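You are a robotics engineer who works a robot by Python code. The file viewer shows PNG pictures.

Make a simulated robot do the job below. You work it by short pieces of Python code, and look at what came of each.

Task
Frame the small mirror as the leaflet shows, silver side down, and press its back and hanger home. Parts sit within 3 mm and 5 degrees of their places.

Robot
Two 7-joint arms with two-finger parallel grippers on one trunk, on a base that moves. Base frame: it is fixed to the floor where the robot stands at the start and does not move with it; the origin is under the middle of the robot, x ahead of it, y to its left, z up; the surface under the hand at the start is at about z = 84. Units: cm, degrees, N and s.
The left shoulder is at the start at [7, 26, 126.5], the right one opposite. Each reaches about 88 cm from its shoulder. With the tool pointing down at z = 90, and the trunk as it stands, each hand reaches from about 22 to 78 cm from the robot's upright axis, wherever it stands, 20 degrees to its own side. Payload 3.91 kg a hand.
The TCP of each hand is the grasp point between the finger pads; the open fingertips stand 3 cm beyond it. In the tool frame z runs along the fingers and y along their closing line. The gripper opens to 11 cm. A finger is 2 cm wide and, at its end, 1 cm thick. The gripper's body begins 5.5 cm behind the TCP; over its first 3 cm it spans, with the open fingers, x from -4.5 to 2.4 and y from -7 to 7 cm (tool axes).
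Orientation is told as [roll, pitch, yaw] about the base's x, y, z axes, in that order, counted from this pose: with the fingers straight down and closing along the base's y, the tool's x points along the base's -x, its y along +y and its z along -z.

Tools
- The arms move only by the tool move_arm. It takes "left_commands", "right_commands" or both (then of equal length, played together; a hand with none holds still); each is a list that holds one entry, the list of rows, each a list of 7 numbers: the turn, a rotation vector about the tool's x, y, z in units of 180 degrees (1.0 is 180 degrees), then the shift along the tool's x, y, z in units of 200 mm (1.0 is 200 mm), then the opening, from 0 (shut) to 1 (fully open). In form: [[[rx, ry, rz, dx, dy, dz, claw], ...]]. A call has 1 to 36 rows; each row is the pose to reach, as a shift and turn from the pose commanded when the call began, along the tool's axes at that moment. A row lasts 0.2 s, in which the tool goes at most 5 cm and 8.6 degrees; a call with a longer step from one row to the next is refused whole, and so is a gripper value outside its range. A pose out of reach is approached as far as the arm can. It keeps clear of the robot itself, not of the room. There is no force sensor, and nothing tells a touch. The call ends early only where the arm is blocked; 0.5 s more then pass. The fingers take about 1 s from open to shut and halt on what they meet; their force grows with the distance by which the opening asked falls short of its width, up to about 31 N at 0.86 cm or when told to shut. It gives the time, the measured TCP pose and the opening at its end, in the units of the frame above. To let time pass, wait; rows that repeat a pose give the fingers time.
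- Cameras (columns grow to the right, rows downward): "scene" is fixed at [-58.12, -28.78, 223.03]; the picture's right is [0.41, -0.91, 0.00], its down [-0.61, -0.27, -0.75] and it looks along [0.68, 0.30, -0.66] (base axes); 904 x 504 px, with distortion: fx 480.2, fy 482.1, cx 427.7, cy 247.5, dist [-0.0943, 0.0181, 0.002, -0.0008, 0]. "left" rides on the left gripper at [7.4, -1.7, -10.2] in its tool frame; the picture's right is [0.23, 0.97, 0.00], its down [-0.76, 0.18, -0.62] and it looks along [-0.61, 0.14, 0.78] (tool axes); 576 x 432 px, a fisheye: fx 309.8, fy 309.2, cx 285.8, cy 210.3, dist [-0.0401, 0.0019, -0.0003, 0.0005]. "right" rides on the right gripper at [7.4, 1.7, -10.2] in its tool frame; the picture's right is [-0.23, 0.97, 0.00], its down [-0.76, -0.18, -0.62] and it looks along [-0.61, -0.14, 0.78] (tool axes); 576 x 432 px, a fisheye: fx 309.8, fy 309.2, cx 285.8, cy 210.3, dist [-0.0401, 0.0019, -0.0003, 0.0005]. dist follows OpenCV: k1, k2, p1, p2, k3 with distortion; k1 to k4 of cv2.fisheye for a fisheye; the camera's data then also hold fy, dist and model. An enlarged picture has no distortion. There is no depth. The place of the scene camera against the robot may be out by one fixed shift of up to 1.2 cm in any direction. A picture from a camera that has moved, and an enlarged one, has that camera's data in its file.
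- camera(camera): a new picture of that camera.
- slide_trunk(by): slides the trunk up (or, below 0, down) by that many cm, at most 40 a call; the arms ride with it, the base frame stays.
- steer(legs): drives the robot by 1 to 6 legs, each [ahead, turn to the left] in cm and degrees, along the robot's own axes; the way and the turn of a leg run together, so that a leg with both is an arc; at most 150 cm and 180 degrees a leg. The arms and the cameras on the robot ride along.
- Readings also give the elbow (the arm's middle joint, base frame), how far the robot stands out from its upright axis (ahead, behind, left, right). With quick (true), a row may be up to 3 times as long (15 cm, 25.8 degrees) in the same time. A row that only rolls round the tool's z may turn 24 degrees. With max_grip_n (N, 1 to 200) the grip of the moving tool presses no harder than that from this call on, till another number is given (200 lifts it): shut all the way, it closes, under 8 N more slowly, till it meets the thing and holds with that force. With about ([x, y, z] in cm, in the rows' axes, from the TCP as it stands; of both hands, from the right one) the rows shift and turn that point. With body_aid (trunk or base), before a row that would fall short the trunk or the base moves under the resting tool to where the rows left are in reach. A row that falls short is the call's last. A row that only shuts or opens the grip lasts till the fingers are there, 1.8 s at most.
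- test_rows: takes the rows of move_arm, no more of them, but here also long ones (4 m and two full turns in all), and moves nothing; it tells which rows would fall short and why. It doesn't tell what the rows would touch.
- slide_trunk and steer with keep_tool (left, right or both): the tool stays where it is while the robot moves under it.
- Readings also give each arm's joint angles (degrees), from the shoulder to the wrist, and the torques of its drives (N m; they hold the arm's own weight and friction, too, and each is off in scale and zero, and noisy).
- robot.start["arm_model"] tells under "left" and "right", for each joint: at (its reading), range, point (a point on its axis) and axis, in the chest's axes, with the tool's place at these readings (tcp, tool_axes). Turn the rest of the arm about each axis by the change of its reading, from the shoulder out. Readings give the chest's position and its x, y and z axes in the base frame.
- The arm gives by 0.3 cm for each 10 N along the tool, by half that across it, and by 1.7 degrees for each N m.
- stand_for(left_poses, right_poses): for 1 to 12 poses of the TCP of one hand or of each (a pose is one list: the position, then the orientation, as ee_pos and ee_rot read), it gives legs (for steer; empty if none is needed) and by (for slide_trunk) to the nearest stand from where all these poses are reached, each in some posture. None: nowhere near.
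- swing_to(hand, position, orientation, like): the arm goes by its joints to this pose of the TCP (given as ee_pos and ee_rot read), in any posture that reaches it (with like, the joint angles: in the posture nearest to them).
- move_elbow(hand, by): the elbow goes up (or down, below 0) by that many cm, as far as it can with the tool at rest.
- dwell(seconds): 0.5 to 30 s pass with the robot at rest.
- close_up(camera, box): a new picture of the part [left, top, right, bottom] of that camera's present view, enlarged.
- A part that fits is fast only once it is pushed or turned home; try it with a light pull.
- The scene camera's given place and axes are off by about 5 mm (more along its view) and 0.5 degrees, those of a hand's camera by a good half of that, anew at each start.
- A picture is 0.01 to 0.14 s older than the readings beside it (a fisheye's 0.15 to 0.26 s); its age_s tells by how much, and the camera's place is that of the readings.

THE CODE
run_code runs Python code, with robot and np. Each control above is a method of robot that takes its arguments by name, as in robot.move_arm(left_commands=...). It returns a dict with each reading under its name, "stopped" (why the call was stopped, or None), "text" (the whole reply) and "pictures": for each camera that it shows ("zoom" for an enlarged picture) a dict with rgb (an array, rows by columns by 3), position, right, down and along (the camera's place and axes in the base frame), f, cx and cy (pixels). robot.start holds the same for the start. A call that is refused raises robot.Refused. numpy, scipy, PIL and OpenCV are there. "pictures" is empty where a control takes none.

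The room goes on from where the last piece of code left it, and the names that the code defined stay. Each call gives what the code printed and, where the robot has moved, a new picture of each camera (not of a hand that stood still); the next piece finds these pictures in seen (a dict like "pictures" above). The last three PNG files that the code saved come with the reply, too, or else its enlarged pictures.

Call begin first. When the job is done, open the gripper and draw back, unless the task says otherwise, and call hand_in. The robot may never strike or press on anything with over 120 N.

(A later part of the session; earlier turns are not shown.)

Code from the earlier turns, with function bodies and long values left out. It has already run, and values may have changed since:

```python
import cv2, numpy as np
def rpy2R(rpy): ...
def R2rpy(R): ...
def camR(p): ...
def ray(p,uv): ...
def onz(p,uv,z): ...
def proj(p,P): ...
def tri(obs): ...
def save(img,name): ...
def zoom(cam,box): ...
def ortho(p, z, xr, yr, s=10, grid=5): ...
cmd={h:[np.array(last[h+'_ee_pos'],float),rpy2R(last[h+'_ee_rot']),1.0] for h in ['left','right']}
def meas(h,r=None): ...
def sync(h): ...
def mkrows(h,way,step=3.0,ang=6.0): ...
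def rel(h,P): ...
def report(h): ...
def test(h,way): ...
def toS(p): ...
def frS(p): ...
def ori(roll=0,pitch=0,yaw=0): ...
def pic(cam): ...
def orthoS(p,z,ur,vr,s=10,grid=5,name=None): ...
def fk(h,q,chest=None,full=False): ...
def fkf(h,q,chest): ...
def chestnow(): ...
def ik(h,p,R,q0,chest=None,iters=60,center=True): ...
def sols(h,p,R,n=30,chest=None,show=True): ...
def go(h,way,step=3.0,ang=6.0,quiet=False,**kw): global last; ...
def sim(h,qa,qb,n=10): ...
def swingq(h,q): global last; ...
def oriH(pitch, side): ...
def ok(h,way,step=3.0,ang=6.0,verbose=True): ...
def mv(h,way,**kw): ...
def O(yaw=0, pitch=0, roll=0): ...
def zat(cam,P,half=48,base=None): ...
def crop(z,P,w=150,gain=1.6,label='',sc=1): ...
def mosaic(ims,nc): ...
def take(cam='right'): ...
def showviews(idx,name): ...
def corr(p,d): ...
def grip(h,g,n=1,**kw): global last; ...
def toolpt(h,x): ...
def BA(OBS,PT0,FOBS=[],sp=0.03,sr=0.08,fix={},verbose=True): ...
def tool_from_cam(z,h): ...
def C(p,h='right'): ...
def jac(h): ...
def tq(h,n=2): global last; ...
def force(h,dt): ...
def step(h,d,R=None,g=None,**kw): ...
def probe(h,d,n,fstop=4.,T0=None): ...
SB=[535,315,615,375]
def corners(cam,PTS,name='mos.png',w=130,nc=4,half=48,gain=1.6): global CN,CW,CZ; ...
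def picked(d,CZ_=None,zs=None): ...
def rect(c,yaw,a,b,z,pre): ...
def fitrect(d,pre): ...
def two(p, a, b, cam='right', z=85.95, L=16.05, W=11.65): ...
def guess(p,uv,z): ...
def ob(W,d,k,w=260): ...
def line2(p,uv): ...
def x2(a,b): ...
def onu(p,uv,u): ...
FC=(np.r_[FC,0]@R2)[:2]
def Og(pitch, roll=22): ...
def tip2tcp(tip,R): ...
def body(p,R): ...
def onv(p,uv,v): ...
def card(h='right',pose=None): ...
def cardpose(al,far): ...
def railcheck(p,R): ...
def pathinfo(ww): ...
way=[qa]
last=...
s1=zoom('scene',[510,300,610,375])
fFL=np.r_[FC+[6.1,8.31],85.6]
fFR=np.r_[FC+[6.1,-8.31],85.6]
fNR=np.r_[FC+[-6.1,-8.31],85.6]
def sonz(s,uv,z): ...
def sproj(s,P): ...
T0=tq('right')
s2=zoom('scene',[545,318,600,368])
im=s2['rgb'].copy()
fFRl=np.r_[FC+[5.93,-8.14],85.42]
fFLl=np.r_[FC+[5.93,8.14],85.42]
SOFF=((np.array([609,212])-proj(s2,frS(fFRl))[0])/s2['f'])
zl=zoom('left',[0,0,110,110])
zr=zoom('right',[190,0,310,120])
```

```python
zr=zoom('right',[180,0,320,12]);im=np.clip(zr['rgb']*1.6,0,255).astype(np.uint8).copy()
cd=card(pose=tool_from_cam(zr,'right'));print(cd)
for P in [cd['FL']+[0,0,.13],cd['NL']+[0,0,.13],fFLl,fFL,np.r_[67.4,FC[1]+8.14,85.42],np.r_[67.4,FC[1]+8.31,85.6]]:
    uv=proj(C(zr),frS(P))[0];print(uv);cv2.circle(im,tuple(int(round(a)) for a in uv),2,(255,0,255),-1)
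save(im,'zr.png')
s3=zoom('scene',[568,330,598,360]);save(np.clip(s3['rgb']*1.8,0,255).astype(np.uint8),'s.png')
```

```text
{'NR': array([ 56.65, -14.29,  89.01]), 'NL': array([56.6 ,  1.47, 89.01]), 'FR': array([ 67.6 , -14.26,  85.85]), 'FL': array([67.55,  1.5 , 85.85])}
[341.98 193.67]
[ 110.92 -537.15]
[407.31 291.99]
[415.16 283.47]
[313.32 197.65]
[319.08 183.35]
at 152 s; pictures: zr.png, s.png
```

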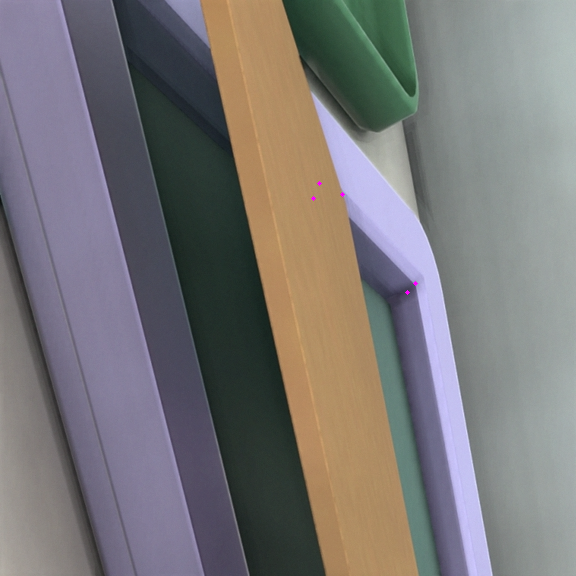

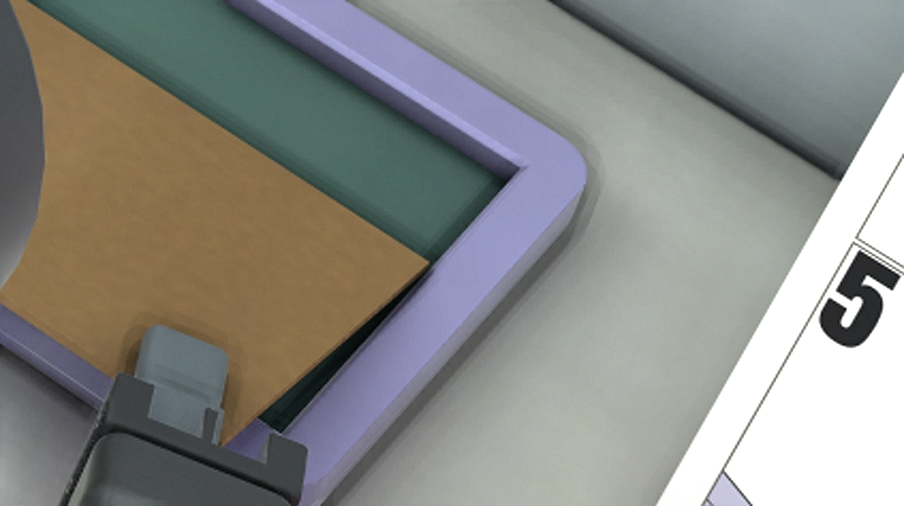

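```python
SOFF=((np.array([519,170])-proj(s3,frS(fFRl))[0])/s3['f'])
print('FR top',sonz(s3,[429,262],86.05),'wall',sonz(s3,[[350,362],[285,428]],85.42))
dv=.12
for al,far in [(16,[67.4,FC[1]+dv,86.0]),(15,[67.4,FC[1]+dv,85.7]),(14,[67.45,FC[1]+dv,85.4]),(12,[67.5,FC[1]+dv,85.2])]:
    go('right',[cardpose(al,far)],step=.3,ang=1,quiet=True);T=tq('right');print(al,card()['FR'],card()['NR'],'F',force('right',T-T0),np.round(T-T0,1))
s3=zoom('scene',[545,318,600,368]);save(np.clip(s3['rgb']*1.6,0,255).astype(np.uint8),'s.png')
zr=zoom('right',[180,0,320,12]);save(np.clip(zr['rgb']*1.6,0,255).astype(np.uint8),'zr.png')
```

```text
FR top [[ 67.47 -14.7   86.05]] wall [[ 63.79 -14.75  85.42]
 [ 60.85 -14.65  85.42]]
16 [ 67.52 -14.08  85.82] [ 56.57 -14.12  89.01] F [-0.57 -0.29  0.27] [ 0.2  0.1 -0.2 -0.1  0.   0.  -0. ]
15 [ 67.52 -14.24  85.43] [ 56.53 -14.24  88.47] F [-0.2  -0.15  0.11] [ 0.1 -0.1 -0.  -0.1 -0.   0.  -0. ]
14 [ 67.66 -14.22  85.22] [ 56.62 -14.27  88.03] F [ 0.08 -0.29  1.  ] [-0.5 -0.2 -0.1 -0.4 -0.1 -0.2 -0. ]
12 [ 67.42 -14.17  85.03] [ 56.26 -14.18  87.36] F [-1.5  -0.83  3.12] [-0.4 -0.2 -0.3 -1.  -0.1 -0.6  0.1]
at 159 s; pictures: scene, right, s.png, zr.png
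```

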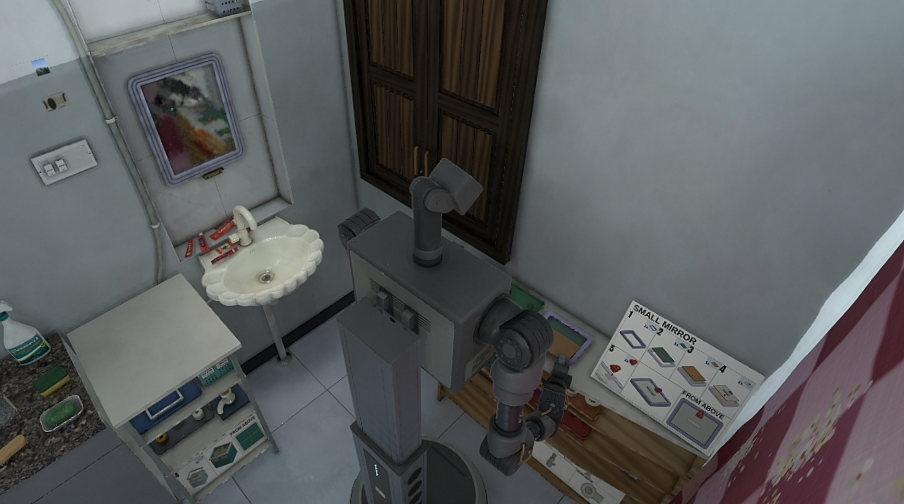

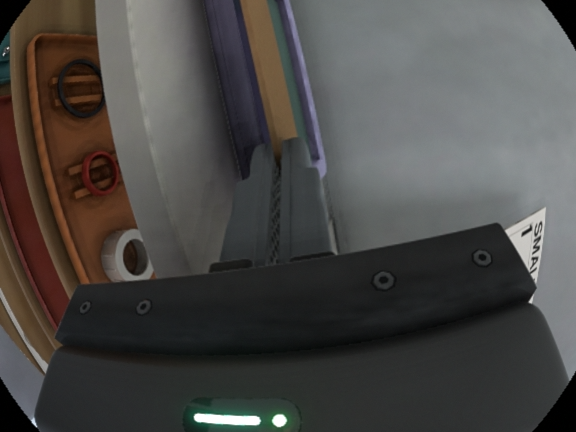

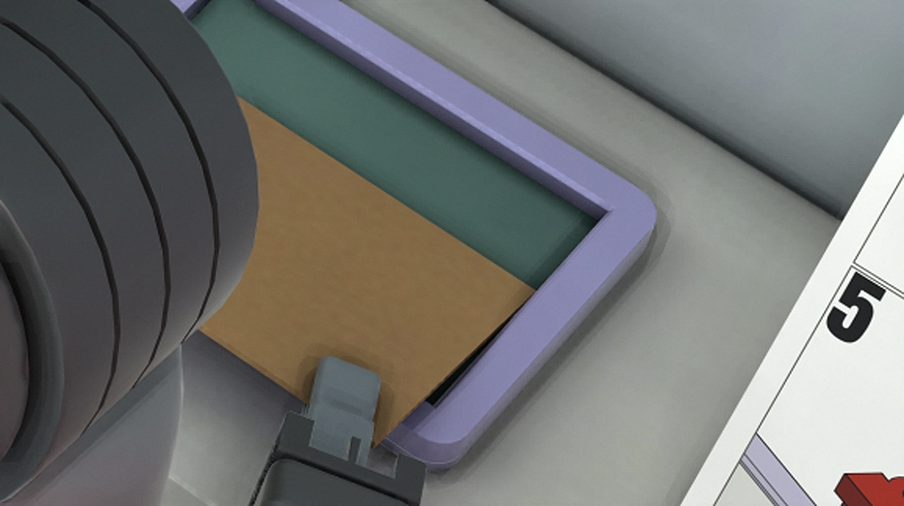

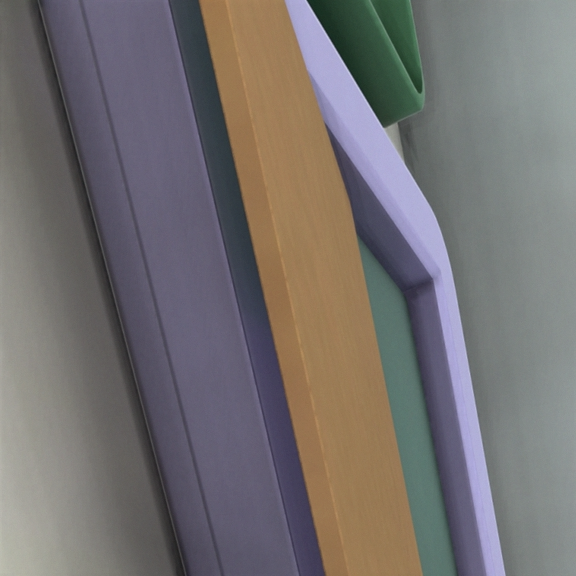

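```python
for al,far in [(12,[67.1,FC[1]+dv,85.45]),(9.5,[67.15,FC[1]+dv,85.45]),(7,[67.2,FC[1]+dv,85.45])]:
    go('right',[cardpose(al,far)],step=.3,ang=1,quiet=True);T=tq('right');F=force('right',T-T0);print(al,card()['FR'],card()['NR'],'F',F,np.round(T-T0,1))
    if np.linalg.norm(F)>5:break
s3=zoom('scene',[545,318,600,368]);save(np.clip(s3['rgb']*1.6,0,255).astype(np.uint8),'s.png')
zr=zoom('right',[170,60,330,220]);save(np.clip(zr['rgb']*1.6,0,255).astype(np.uint8),'zr.png')
```

```text
12 [ 67.2  -14.24  85.07] [ 56.06 -14.23  87.47] F [-0.6  -0.44  0.4 ] [ 0.3 -0.  -0.1 -0.2 -0.1 -0.   0. ]
9.5 [ 67.39 -14.22  85.18] [ 56.15 -14.24  87.07] F [ 0.47 -0.49 -0.03] [-0.2 -0.2 -0.3 -0.1 -0.2  0.  -0. ]
7 [ 67.42 -14.23  85.25] [ 56.12 -14.22  86.72] F [ 0.01 -0.55  0.38] [ 0.1 -0.2 -0.2 -0.5 -0.2  0.1 -0. ]
at 164 s; pictures: scene, right, s.png, zr.png
```

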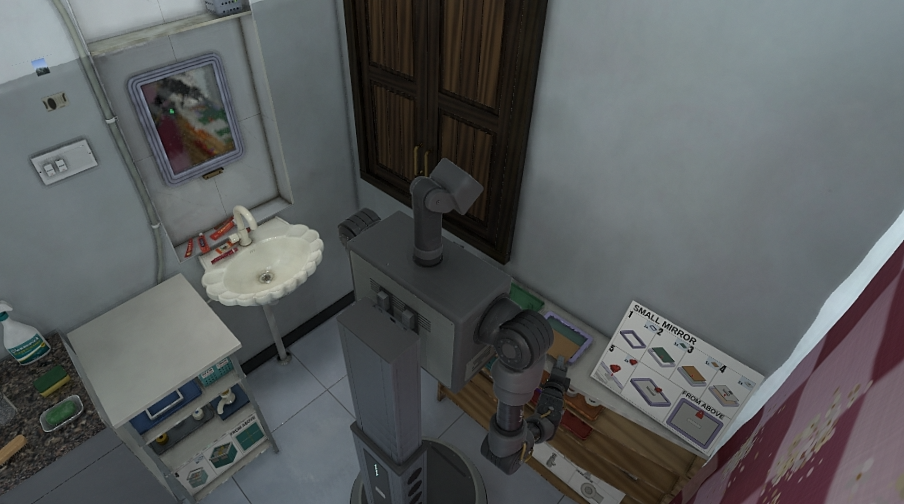

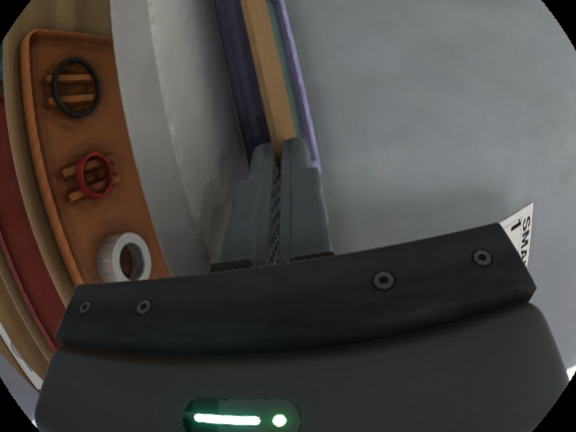

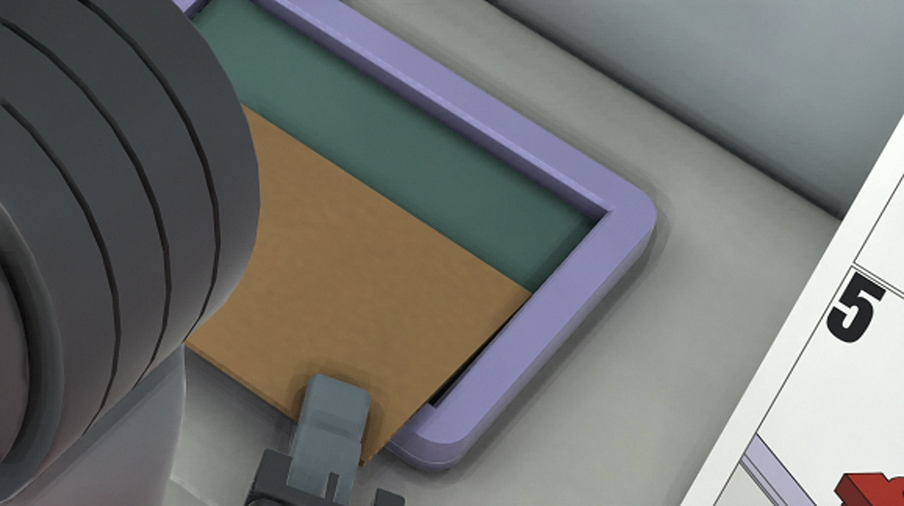

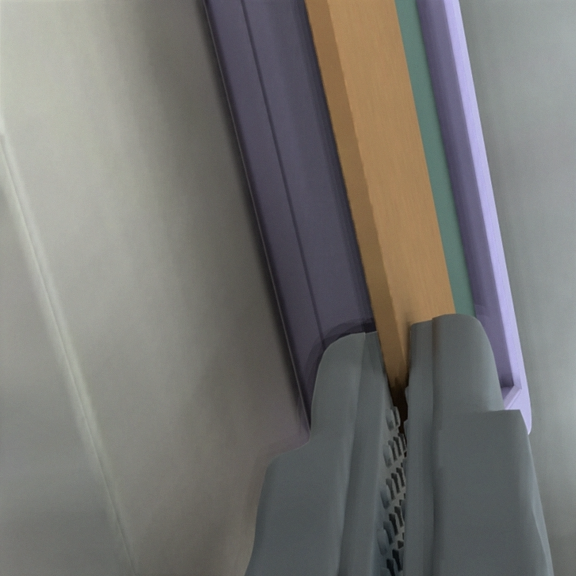

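```python
print(grip('right',.06,1),grip('right',.12,2));T=tq('right');print(force('right',T-T0))
zr=zoom('right',[170,60,330,220]);save(np.clip(zr['rgb']*1.6,0,255).astype(np.uint8),'zr.png')
```

```text
0.73 1.34
[-0.01 -0.58  0.25]
at 167 s; pictures: scene, right, zr.png
```

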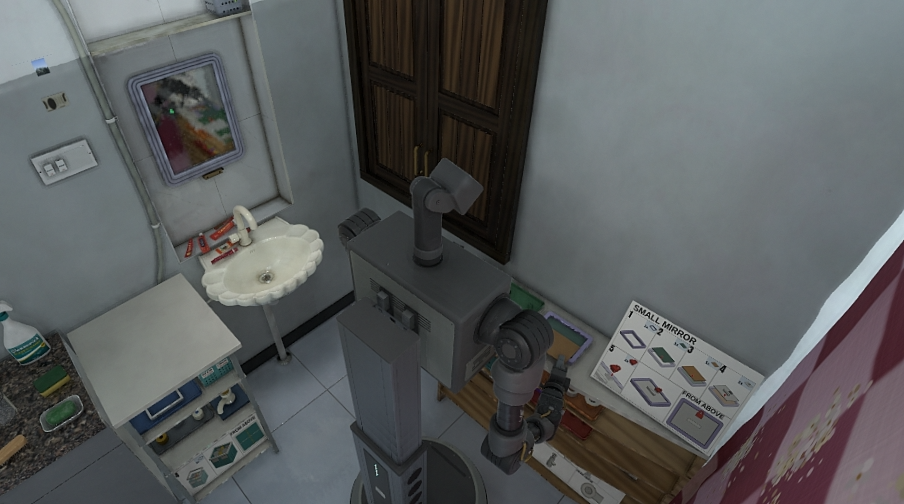

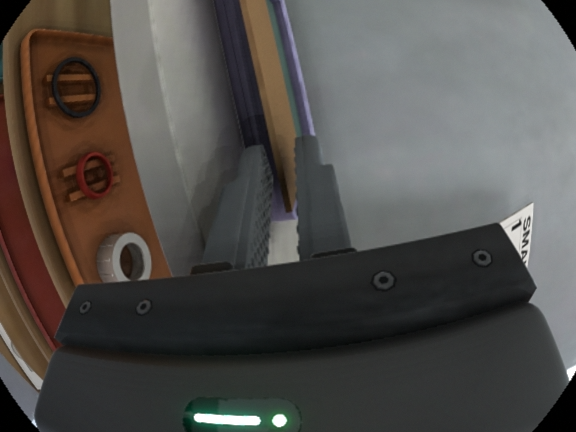

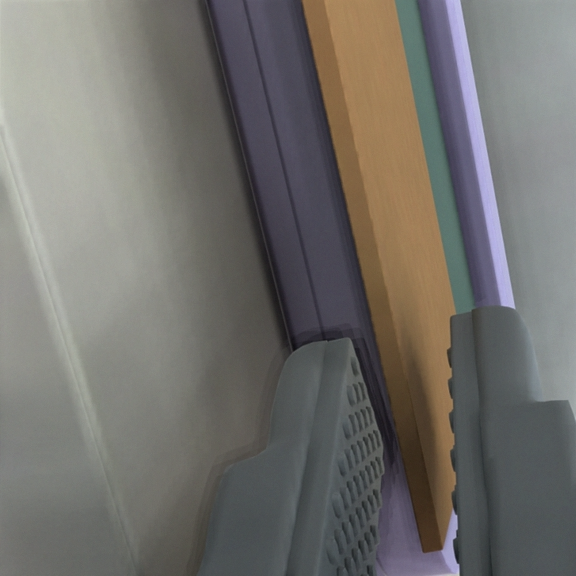

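```python
go('right',[(cmd['right'][0]+frS([-4,0,.45]),None)],step=.8)
mv('right',[(frS([50,-12,94]),Og(70,10)),(frS([54,-10,98]),Og(55,0),.9)])
ch=chestnow();qa=np.array(last['right_joint angles'])
qb,e,m,_=ik('right',frS([62,-6.5,94]),O(0,8),[25,-5,-10,80,0,-98,10],center=False);print(qb,e)
def simj(h,qa,qb,n=8):
    for t in np.linspace(0,1,n+1):
        p,R,pts,_=fkf(h,qa*(1-t)+qb*t,chestnow());tips=toS(np.array([p+R@[x,y,z] for x in(-1,1) for y in(-6.5,6.5) for z in (3,)]+[p+R@[x,y,-5.5] for x in(-4.5,2.4) for y in(-7,7)]))
        print('%.2f'%t,toS(p),'hand zmin %.1f umax %.1f vmin %.1f vmax %.1f'%(tips[:,2].min(),tips[:,0].max(),tips[:,1].min(),tips[:,1].max()),'elbow',np.round(toS(pts[3])))
simj('right',qa,qb)
```

```text
right pos [ 43.08 -30.27  87.27] uvz [ 50.94 -13.31  87.27] rpy [ 83.1   2.6 -88.6] w 1.34 err [ 0.19  0.02 -0.16] 0.4deg 
  q [-18.0, 5.7, 3.2, 84.6, -23.6, 17.0, 89.7] tq [2.96, 3.95, 0.5, 4.79, 0.02, 1.17, -0.09] elbow [-1.48, -22.97, 104.42] stopped: None
right pos [ 47.18 -28.19  97.71] uvz [54.06 -9.93 97.71] rpy [  55.     0.2 -110.7] w 9.93 err [ 0.08  0.05 -0.29] 0.3deg 
  q [-15.3, -7.3, -12.9, 118.5, 23.0, -46.3, 71.5] tq [4.64, -1.2, -1.24, 5.06, -0.17, 0.74, -0.24] elbow [3.4, -14.39, 104.23] stopped: None
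[ 18.57  -2.33 -14.92  88.93   1.75 -99.83  14.72] 4.6728652726691796e-14
0.00 [54.04 -9.88 97.74] hand zmin 90.7 umax 60.2 vmin -14.4 vmax -7.5 elbow [  8. -12. 104.]
0.12 [55.64 -8.04 96.33] hand zmin 89.4 umax 62.2 vmin -14.1 vmax -4.7 elbow [ 11. -13. 104.]
0.25 [56.99 -6.57 95.13] hand zmin 88.4 umax 63.5 vmin -13.9 vmax -2.3 elbow [ 14. -13. 104.]
0.38 [58.14 -5.52 94.16] hand zmin 87.8 umax 64.4 vmin -13.8 vmax -0.4 elbow [ 17. -13. 104.]
0.50 [59.13 -4.89 93.45] hand zmin 87.7 umax 64.8 vmin -13.8 vmax 0.9 elbow [ 19. -14. 104.]
0.62 [59.98 -4.7  93.05] hand zmin 87.9 umax 64.9 vmin -13.7 vmax 1.7 elbow [ 22. -14. 104.]
0.75 [60.72 -4.93 92.98] hand zmin 88.5 umax 65.0 vmin -13.6 vmax 1.8 elbow [ 25. -14. 105.]
0.88 [61.39 -5.54 93.29] hand zmin 89.5 umax 65.5 vmin -13.5 vmax 1.4 elbow [ 28. -15. 105.]
1.00 [62.  -6.5 94. ] hand zmin 90.9 umax 65.7 vmin -13.5 vmax 0.5 elbow [ 30. -15. 106.]
at 171 s; pictures: scene, right
```

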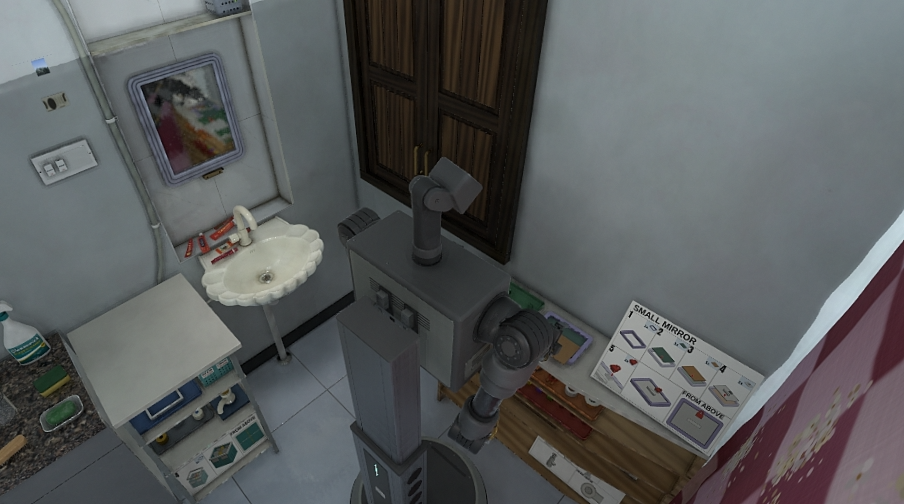

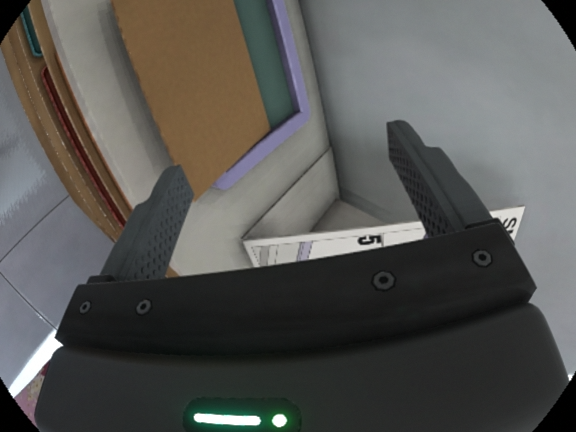

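```python
mv('right',[(frS([57,-8,100]),O(-90,48)),(frS([58,-8,100]),O(0,45))])
qa=np.array(last['right_joint angles']);simj('right',qa,qb,4)
print(ok('right',[(frS([62,-6.5,94]),O(0,8)),(frS([61.5,-6.5,89.3]),O(0,0)),(frS([66,-6.5,89]),O(0,0))],step=2,ang=4))
```

```text
right pos [ 51.67 -27.73  99.85] uvz [58.1  -7.93 99.85] rpy [  0.  -45.  -20.3] w 9.93 err [ 0.12  0.03 -0.15] 0.2deg 
  q [8.3, 11.1, -44.8, 114.5, 65.0, -69.2, -19.6] tq [9.1, 1.38, 1.56, 4.41, -0.22, 0.8, -0.22] elbow [13.88, -29.4, 104.38] stopped: None
0.00 [58.11 -7.89 99.8 ] hand zmin 97.0 umax 61.0 vmin -14.9 vmax -0.9 elbow [ 23. -23. 104.]
0.25 [60.81 -6.76 98.63] hand zmin 95.5 umax 63.6 vmin -13.9 vmax 0.1 elbow [ 25. -21. 105.]
0.50 [62.35 -6.3  97.04] hand zmin 93.8 umax 64.8 vmin -13.5 vmax 0.5 elbow [ 27. -19. 105.]
0.75 [62.7  -6.29 95.37] hand zmin 92.1 umax 65.3 vmin -13.4 vmax 0.6 elbow [ 29. -17. 106.]
1.00 [62.03 -6.49 93.95] hand zmin 90.8 umax 65.7 vmin -13.5 vmax 0.5 elbow [ 30. -15. 106.]
True
at 176 s; pictures: scene, right
```

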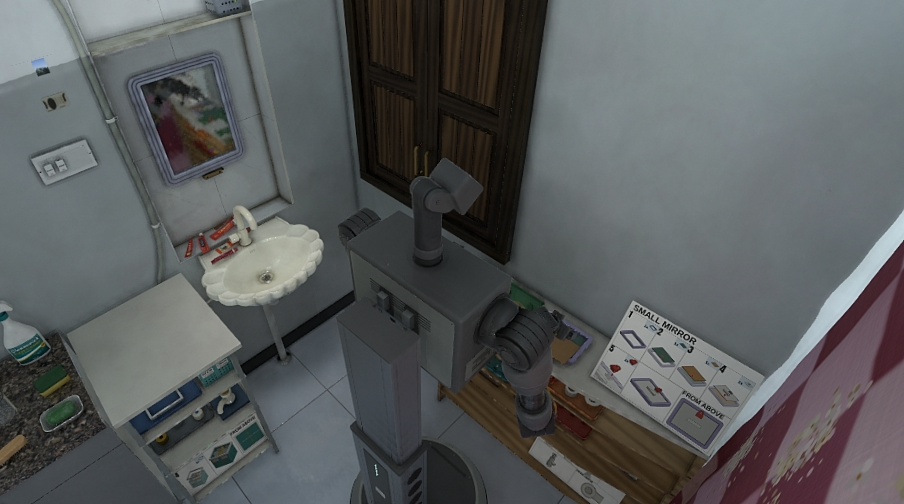

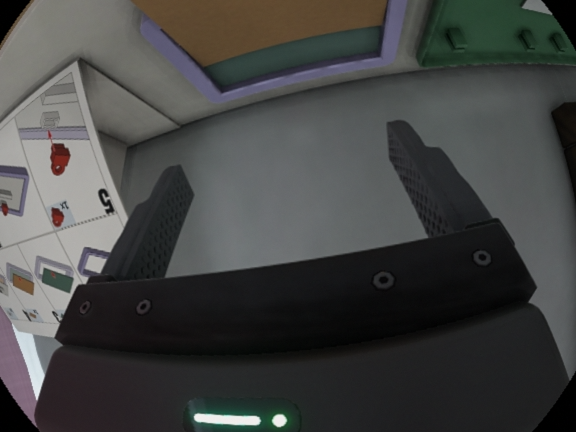

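```python
swingq('right',qb)
mv('right',[(frS([62,-6.55,92]),O(0,0))],step=1,ang=3)
last=robot.dwell(seconds=.5)
PTS={'cNR':[56,-14.5,86.3],'cNL':[56,1.3,86.3],'cFL':[67.4,1.3,85.1],'cFR':[67.4,-14.5,85.1],'fFL':fFL,'fFR':fFR,'sL':[61.5,1.5,85.6],'sR':[61.5,-14.6,85.6]}
C6=corners('right',PTS)
```

```text
right pos [ 55.92 -27.73  93.98] uvz [62.08 -6.44 93.98] rpy [ -0.1  -8.1 -20.4] w 9.93 err [0. 0. 0.] 0.0deg 
  q [18.8, -1.6, -17.3, 88.9, 7.7, -99.8, 11.0] tq [13.57, -0.28, 0.52, 4.92, 0.45, 0.07, -0.19] elbow [23.01, -24.79, 106.67] stopped: None
right pos [ 55.66 -27.87  91.86] uvz [61.89 -6.67 91.86] rpy [ -0.1   0.2 -20.4] w 9.93 err [-0.14 -0.07 -0.14] 0.2deg 
  q [21.7, -3.8, -13.8, 80.4, 7.3, -102.6, 8.5] tq [13.86, -0.04, 0.33, 4.9, 0.28, -0.06, -0.19] elbow [25.32, -24.53, 107.49] stopped: None
at 180 s; pictures: scene, right, mos.png
```

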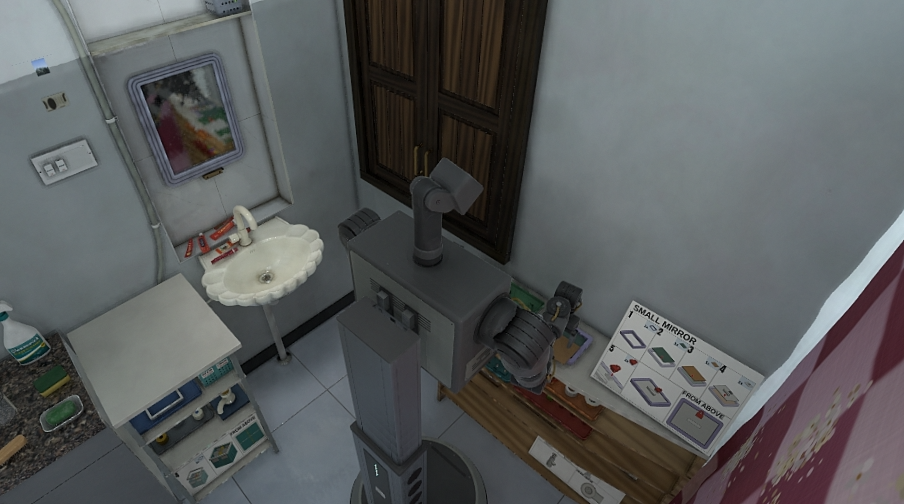

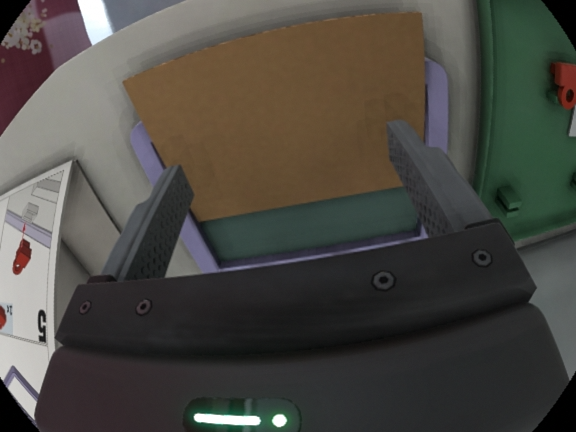

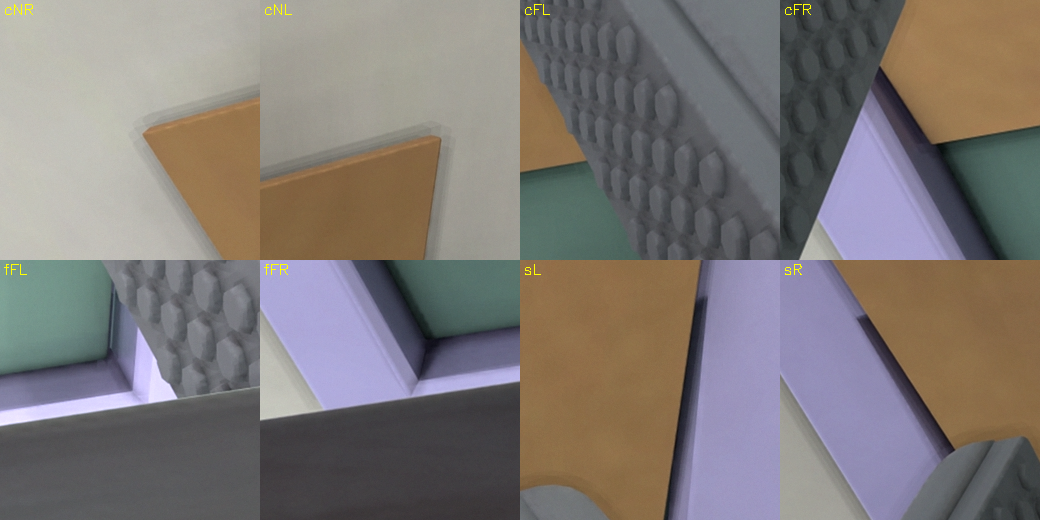

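```python
print(picked({'cNR':(143,134),'cNL':(441,139),'cFR':(933,144),'fFR':(410,396)}))
go('right',[(frS([61.9,-6.5,89.6]),None)],step=.8)
T0=probe('right',[0,0,-.12],8,2.8)
```

```text
{'cNR': array([ 56.14, -14.44,  86.3 ]), 'cNL': array([56.17,  1.85, 86.3 ]), 'cFR': array([ 67.63, -14.3 ,  85.1 ]), 'fFR': array([ 72.7 , -14.66,  85.6 ])}
right pos [ 55.6  -27.73  89.55] uvz [61.78 -6.56 89.55] rpy [ -0.1   0.2 -20.4] w 9.93 err [-0.13 -0.01 -0.05] 0.2deg 
  q [21.2, -4.2, -13.5, 76.6, 7.2, -98.4, 8.3] tq [13.7, -0.37, -0.08, 4.56, 0.28, 0.09, -0.18] elbow [25.08, -23.93, 107.05] stopped: None
cmd [61.9  -6.5  89.48] meas [61.83 -6.68 89.5 ] F [ 0.2  0.  -0.6] dT [ 0.1 -0.1  0.   0.2  0.  -0.   0. ]
cmd [61.9  -6.5  89.36] meas [61.91 -6.55 89.31] F [ 0.1  0.1 -0.2] dT [-0.1  0.   0.1  0.1  0.  -0.   0. ]
cmd [61.9  -6.5  89.24] meas [61.75 -6.59 89.11] F [-0.  -0.2  0.1] dT [ 0.1 -0.2  0.  -0.1  0.  -0.   0. ]
cmd [61.9  -6.5  89.12] meas [61.71 -6.61 89.05] F [-0.1 -0.2  1.1] dT [-0.5  0.1 -0.1 -0.3 -0.   0.   0. ]
cmd [61.9 -6.5 89. ] meas [61.72 -6.6  89.04] F [-0.6 -0.8  3.1] dT [-1.2 -0.2 -0.2 -0.7 -0.   0.1  0. ]
at 190 s; pictures: scene, right
```

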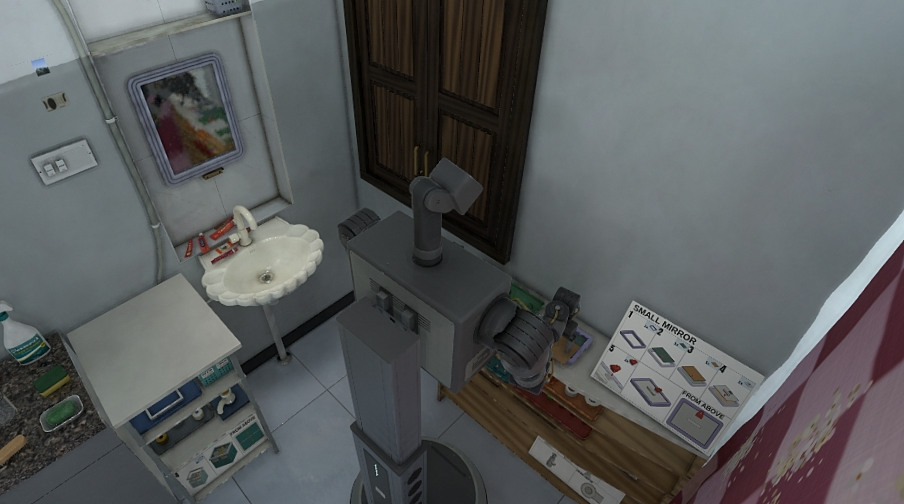

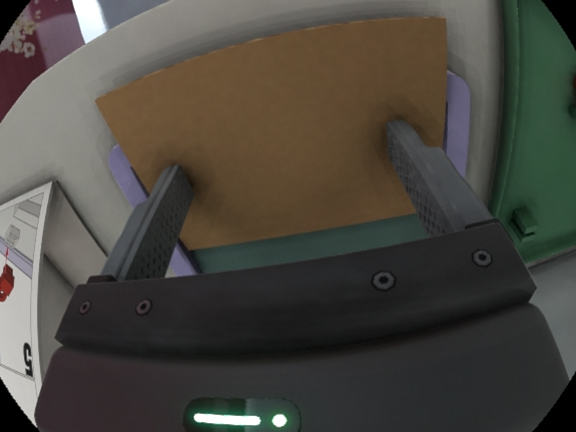

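```python
p=cmd['right'][0].copy()
go('right',[(p+frS([1,0,-.11]),None),(p+frS([2,0,-.19]),None),(p+frS([3.5,0,-.27]),None)],step=.3)
print(force('right',tq('right')-T0))
PTS={'cNR':[59.6,-14.5,85.9],'cNL':[59.6,1.5,85.9],'cFL':[71,1.3,85.1],'cFR':[71,-14.5,85.1]}
C6=corners('right',PTS)
```

```text
right pos [ 58.88 -28.85  89.06] uvz [65.25 -6.46 89.06] rpy [  0.1   0.3 -20.5] w 9.92 err [-0.13  0.09  0.33] 0.3deg 
  q [27.2, -5.4, -11.1, 65.7, 6.4, -93.8, 7.4] tq [12.29, 0.2, -0.04, 3.54, 0.29, 0.5, -0.2] elbow [28.36, -24.3, 109.27] stopped: None
[-2.84 -0.18  5.7 ]
at 194 s; pictures: scene, right, mos.png
```

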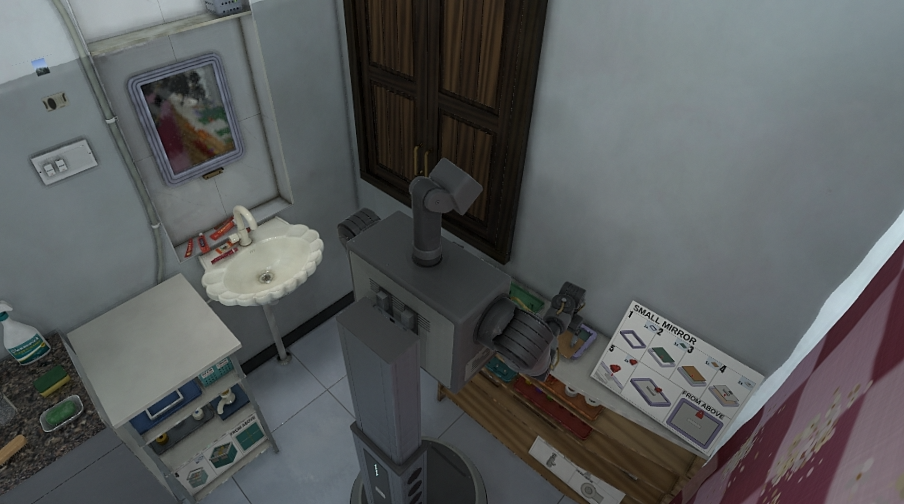

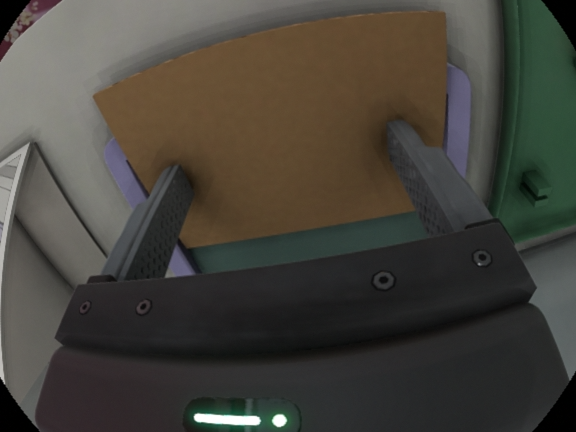

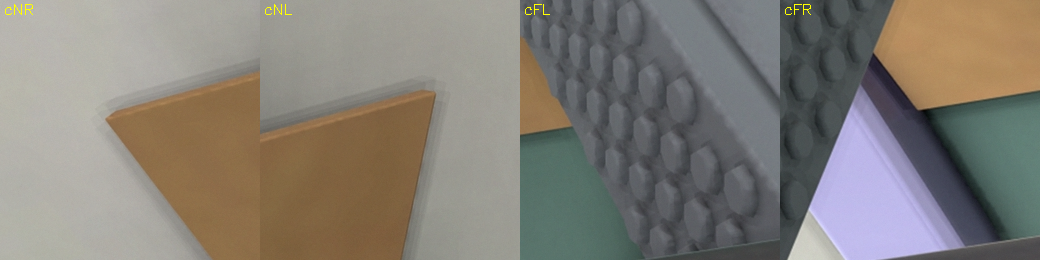

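```python
p=cmd['right'][0].copy()
go('right',[(p+frS([-1,0,.03]),None),(p+frS([-3.45,0,.05]),None)],step=.3)
print(force('right',tq('right')-T0))
go('right',[(cmd['right'][0]+[0,0,1],None)],step=.4,quiet=True)
mv('right',[(frS([62,-6.55,92]),O(0,0),1.0)],step=1,ang=3)
last=robot.dwell(seconds=.5)
PTS={'cNR':[56,-14.5,86.3],'cNL':[56,1.3,86.3],'cFL':[67.4,1.3,85.1],'cFR':[67.4,-14.5,85.1],'fFL':fFL,'fFR':fFR,'sL':[60.3,1.6,85.6],'sR':[60.3,-14.6,85.6]}
C6=corners('right',PTS)
s3=zoom('scene',SB);save(np.clip(s3['rgb']*1.6,0,255).astype(np.uint8),'s.png')
```

```text
right pos [ 55.82 -27.84  89.06] uvz [62.03 -6.58 89.06] rpy [  0.    0.  -20.5] w 9.92 err [ 0.05 -0.1   0.28] 0.0deg 
  q [21.4, -4.3, -13.2, 75.3, 7.0, -97.1, 8.2] tq [10.82, 0.08, -0.19, 2.83, 0.31, -0.43, -0.22] elbow [25.04, -23.73, 107.37] stopped: None
[2.3  0.27 4.11]
right pos [ 55.62 -27.88  91.9 ] uvz [61.86 -6.69 91.9 ] rpy [ -0.1   0.1 -20.4] w 11.03 err [-0.18 -0.08 -0.1 ] 0.2deg 
  q [21.7, -3.8, -13.8, 80.4, 7.2, -102.6, 8.6] tq [14.4, -0.25, -0.01, 4.63, 0.29, -0.07, -0.18] elbow [24.64, -24.15, 107.32] stopped: None
at 200 s; pictures: scene, right, mos.png, s.png
```

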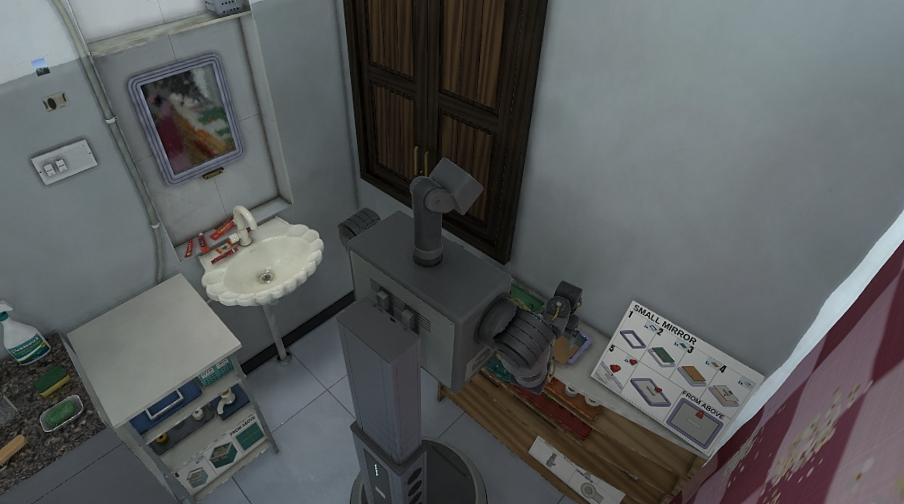

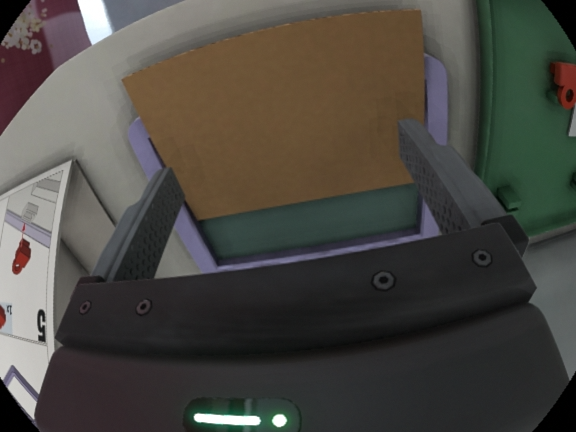

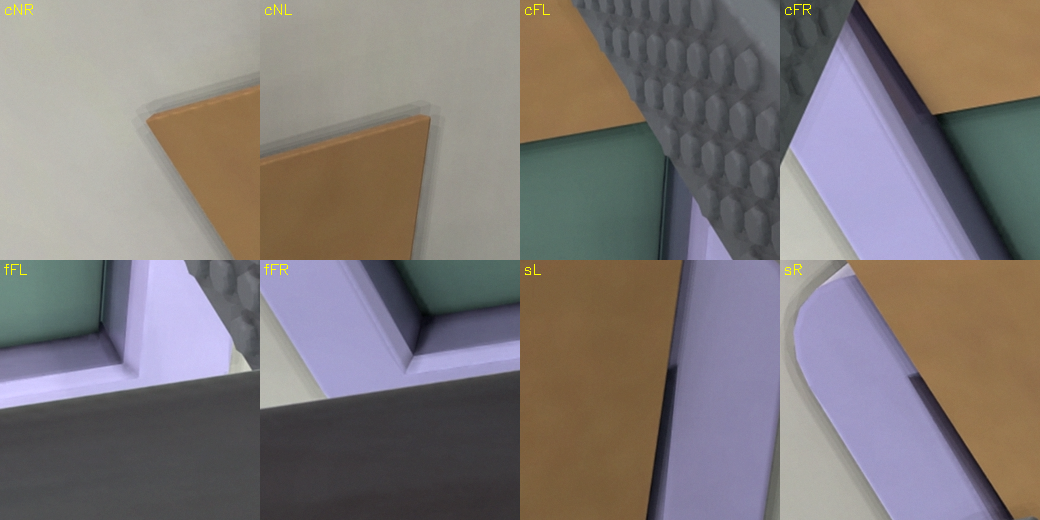

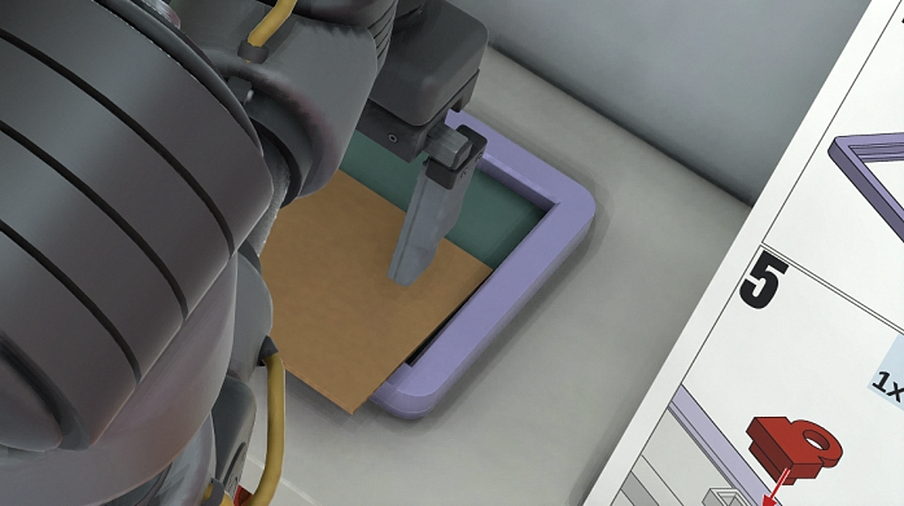

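```python
print(picked({'cNR':(146,121),'cNL':(430,120),'cFR':(933,115),'fFR':(405,373),'fFL':(138,376)}))
ww=[(frS([58,-6.5,91.5]),O(0,6),.6),(frS([54.2,-6.5,90.5]),O(0,8),.6),(frS([54.2,-6.5,89.0]),O(0,6),.6)]
print(ok('right',ww+[(frS([57,-6.5,89.1]),O(0,0)),(frS([59.6,-6.5,89.1]),O(0,0))],step=1,ang=3))
mv('right',ww,step=1,ang=3)
```

```text
{'cNR': array([ 55.98, -14.26,  86.3 ]), 'cNL': array([56.01,  1.71, 86.3 ]), 'cFR': array([ 67.27, -14.14,  85.1 ]), 'fFR': array([ 72.12, -14.53,  85.6 ]), 'fFL': array([72.13,  1.93, 85.6 ])}
True
right pos [ 48.52 -25.02  88.93] uvz [54.2  -6.49 88.93] rpy [  0.1  -6.1 -20.4] w 6.62 err [ 0.01  0.01 -0.07] 0.2deg 
  q [7.0, 0.0, -17.9, 96.0, 2.2, -96.8, 17.2] tq [9.75, 0.2, 0.42, 4.7, 0.32, 0.2, -0.21] elbow [15.65, -23.57, 104.13] stopped: None
at 203 s; pictures: scene, right
```

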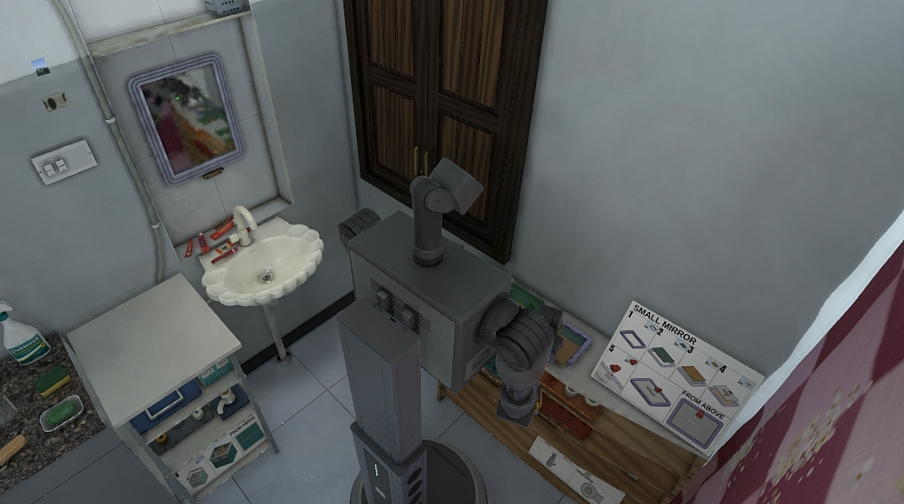

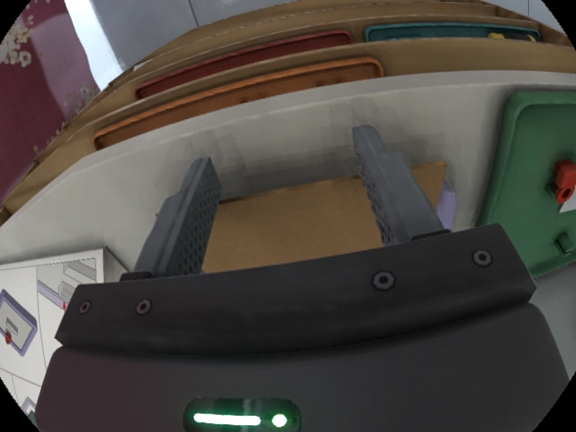

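```python
mv('right',[(frS([57.2,-6.45,89.13]),O(0,0))],step=.3,ang=1)
T0=tq('right');report('right')
s3=zoom('scene',SB);save(np.clip(s3['rgb']*1.6,0,255).astype(np.uint8),'s.png')
zr=zoom('right',[300,90,460,250]);save(np.clip(zr['rgb']*1.6,0,255).astype(np.uint8),'zr.png')
```

```text
right pos [ 51.2  -26.09  89.03] uvz [57.09 -6.56 89.03] rpy [  0.2   0.2 -20.4] w 6.62 err [-0.14 -0.06 -0.1 ] 0.3deg 
  q [13.8, -3.3, -13.5, 86.5, 1.6, -100.7, 13.6] tq [11.57, -0.14, -0.1, 5.08, 0.32, 0.02, -0.14] elbow [20.37, -22.83, 105.37] stopped: None
right pos [ 51.2  -26.08  89.04] uvz [57.09 -6.55 89.04] rpy [  0.2   0.1 -20.4] w 6.62 err [-0.14 -0.05 -0.09] 0.2deg 
  q [13.7, -3.3, -13.5, 86.5, 1.6, -100.7, 13.7] tq [11.99, -0.15, 0.09, 4.79, 0.27, -0.06, -0.17] elbow [20.37, -22.83, 105.37] stopped: None
at 207 s; pictures: scene, right, s.png, zr.png
```

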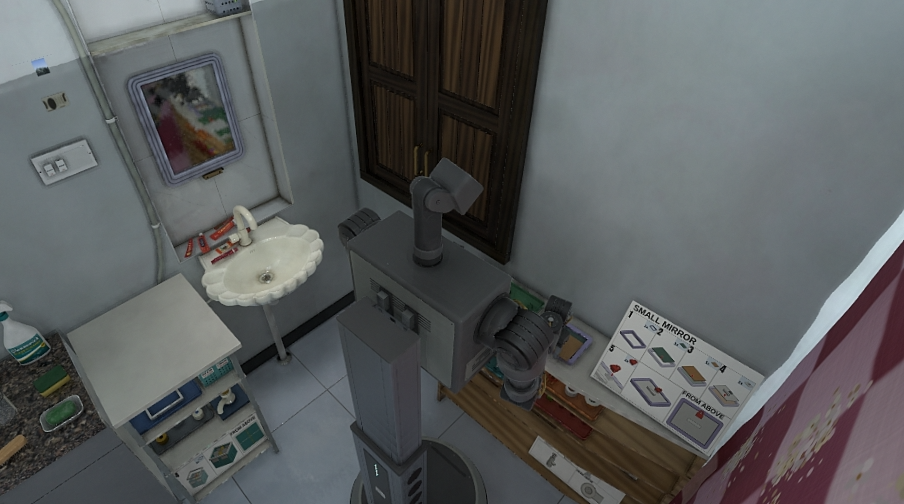

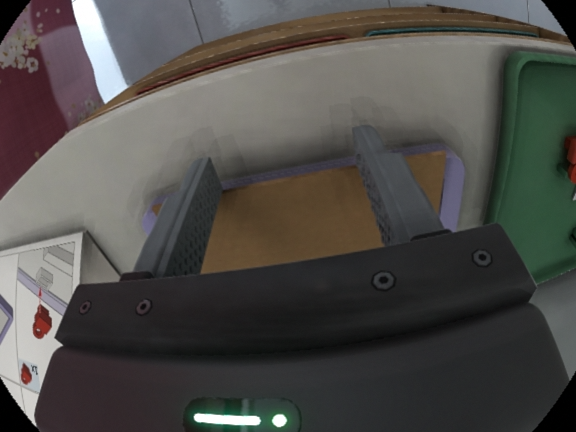

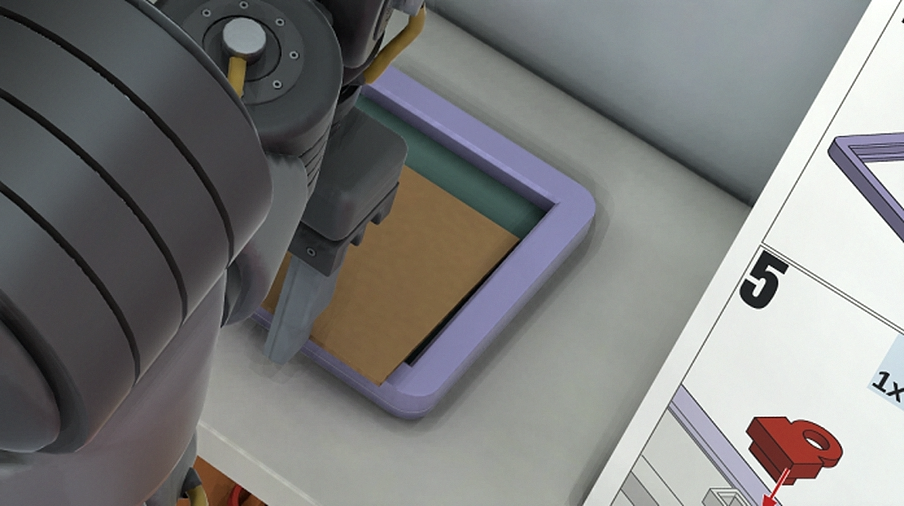

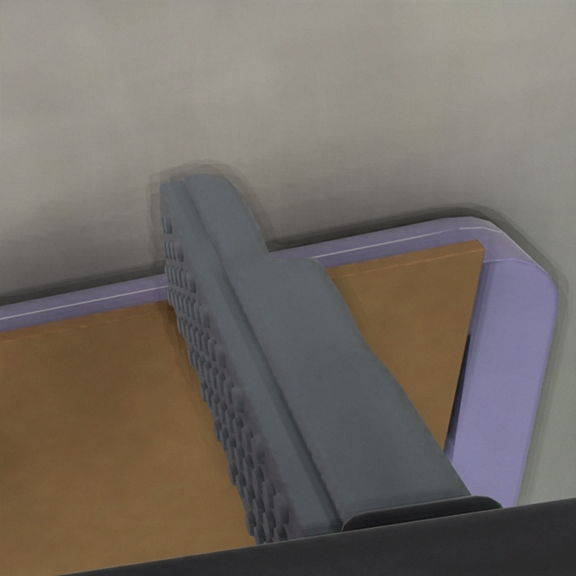

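```python
ims=[]
for u in [58.0,58.7,59.2,59.55]:
    go('right',[(frS([u,-6.45,89.12]),None)],step=.25,quiet=True);F=force('right',tq('right')-T0);print(u,toS(meas('right')[0]),F)
    ims.append(np.clip(zoom('scene',[552,335,592,365])['rgb'][::2,::2]*1.6,0,255).astype(np.uint8))
    if np.linalg.norm(F)>3:break
save(mosaic(ims,2),'mos.png')
```

```text
58.0 [57.87 -6.48 88.98] [-0.07 -0.18 -0.44]
58.7 [58.59 -6.54 89.02] [-0.1  -0.12 -0.55]
59.2 [59.15 -6.5  89.12] [-0.24 -0.31 -0.72]
59.55 [59.43 -6.62 89.1 ] [-0.33 -0.12 -1.01]
at 214 s; pictures: scene, right, mos.png
```

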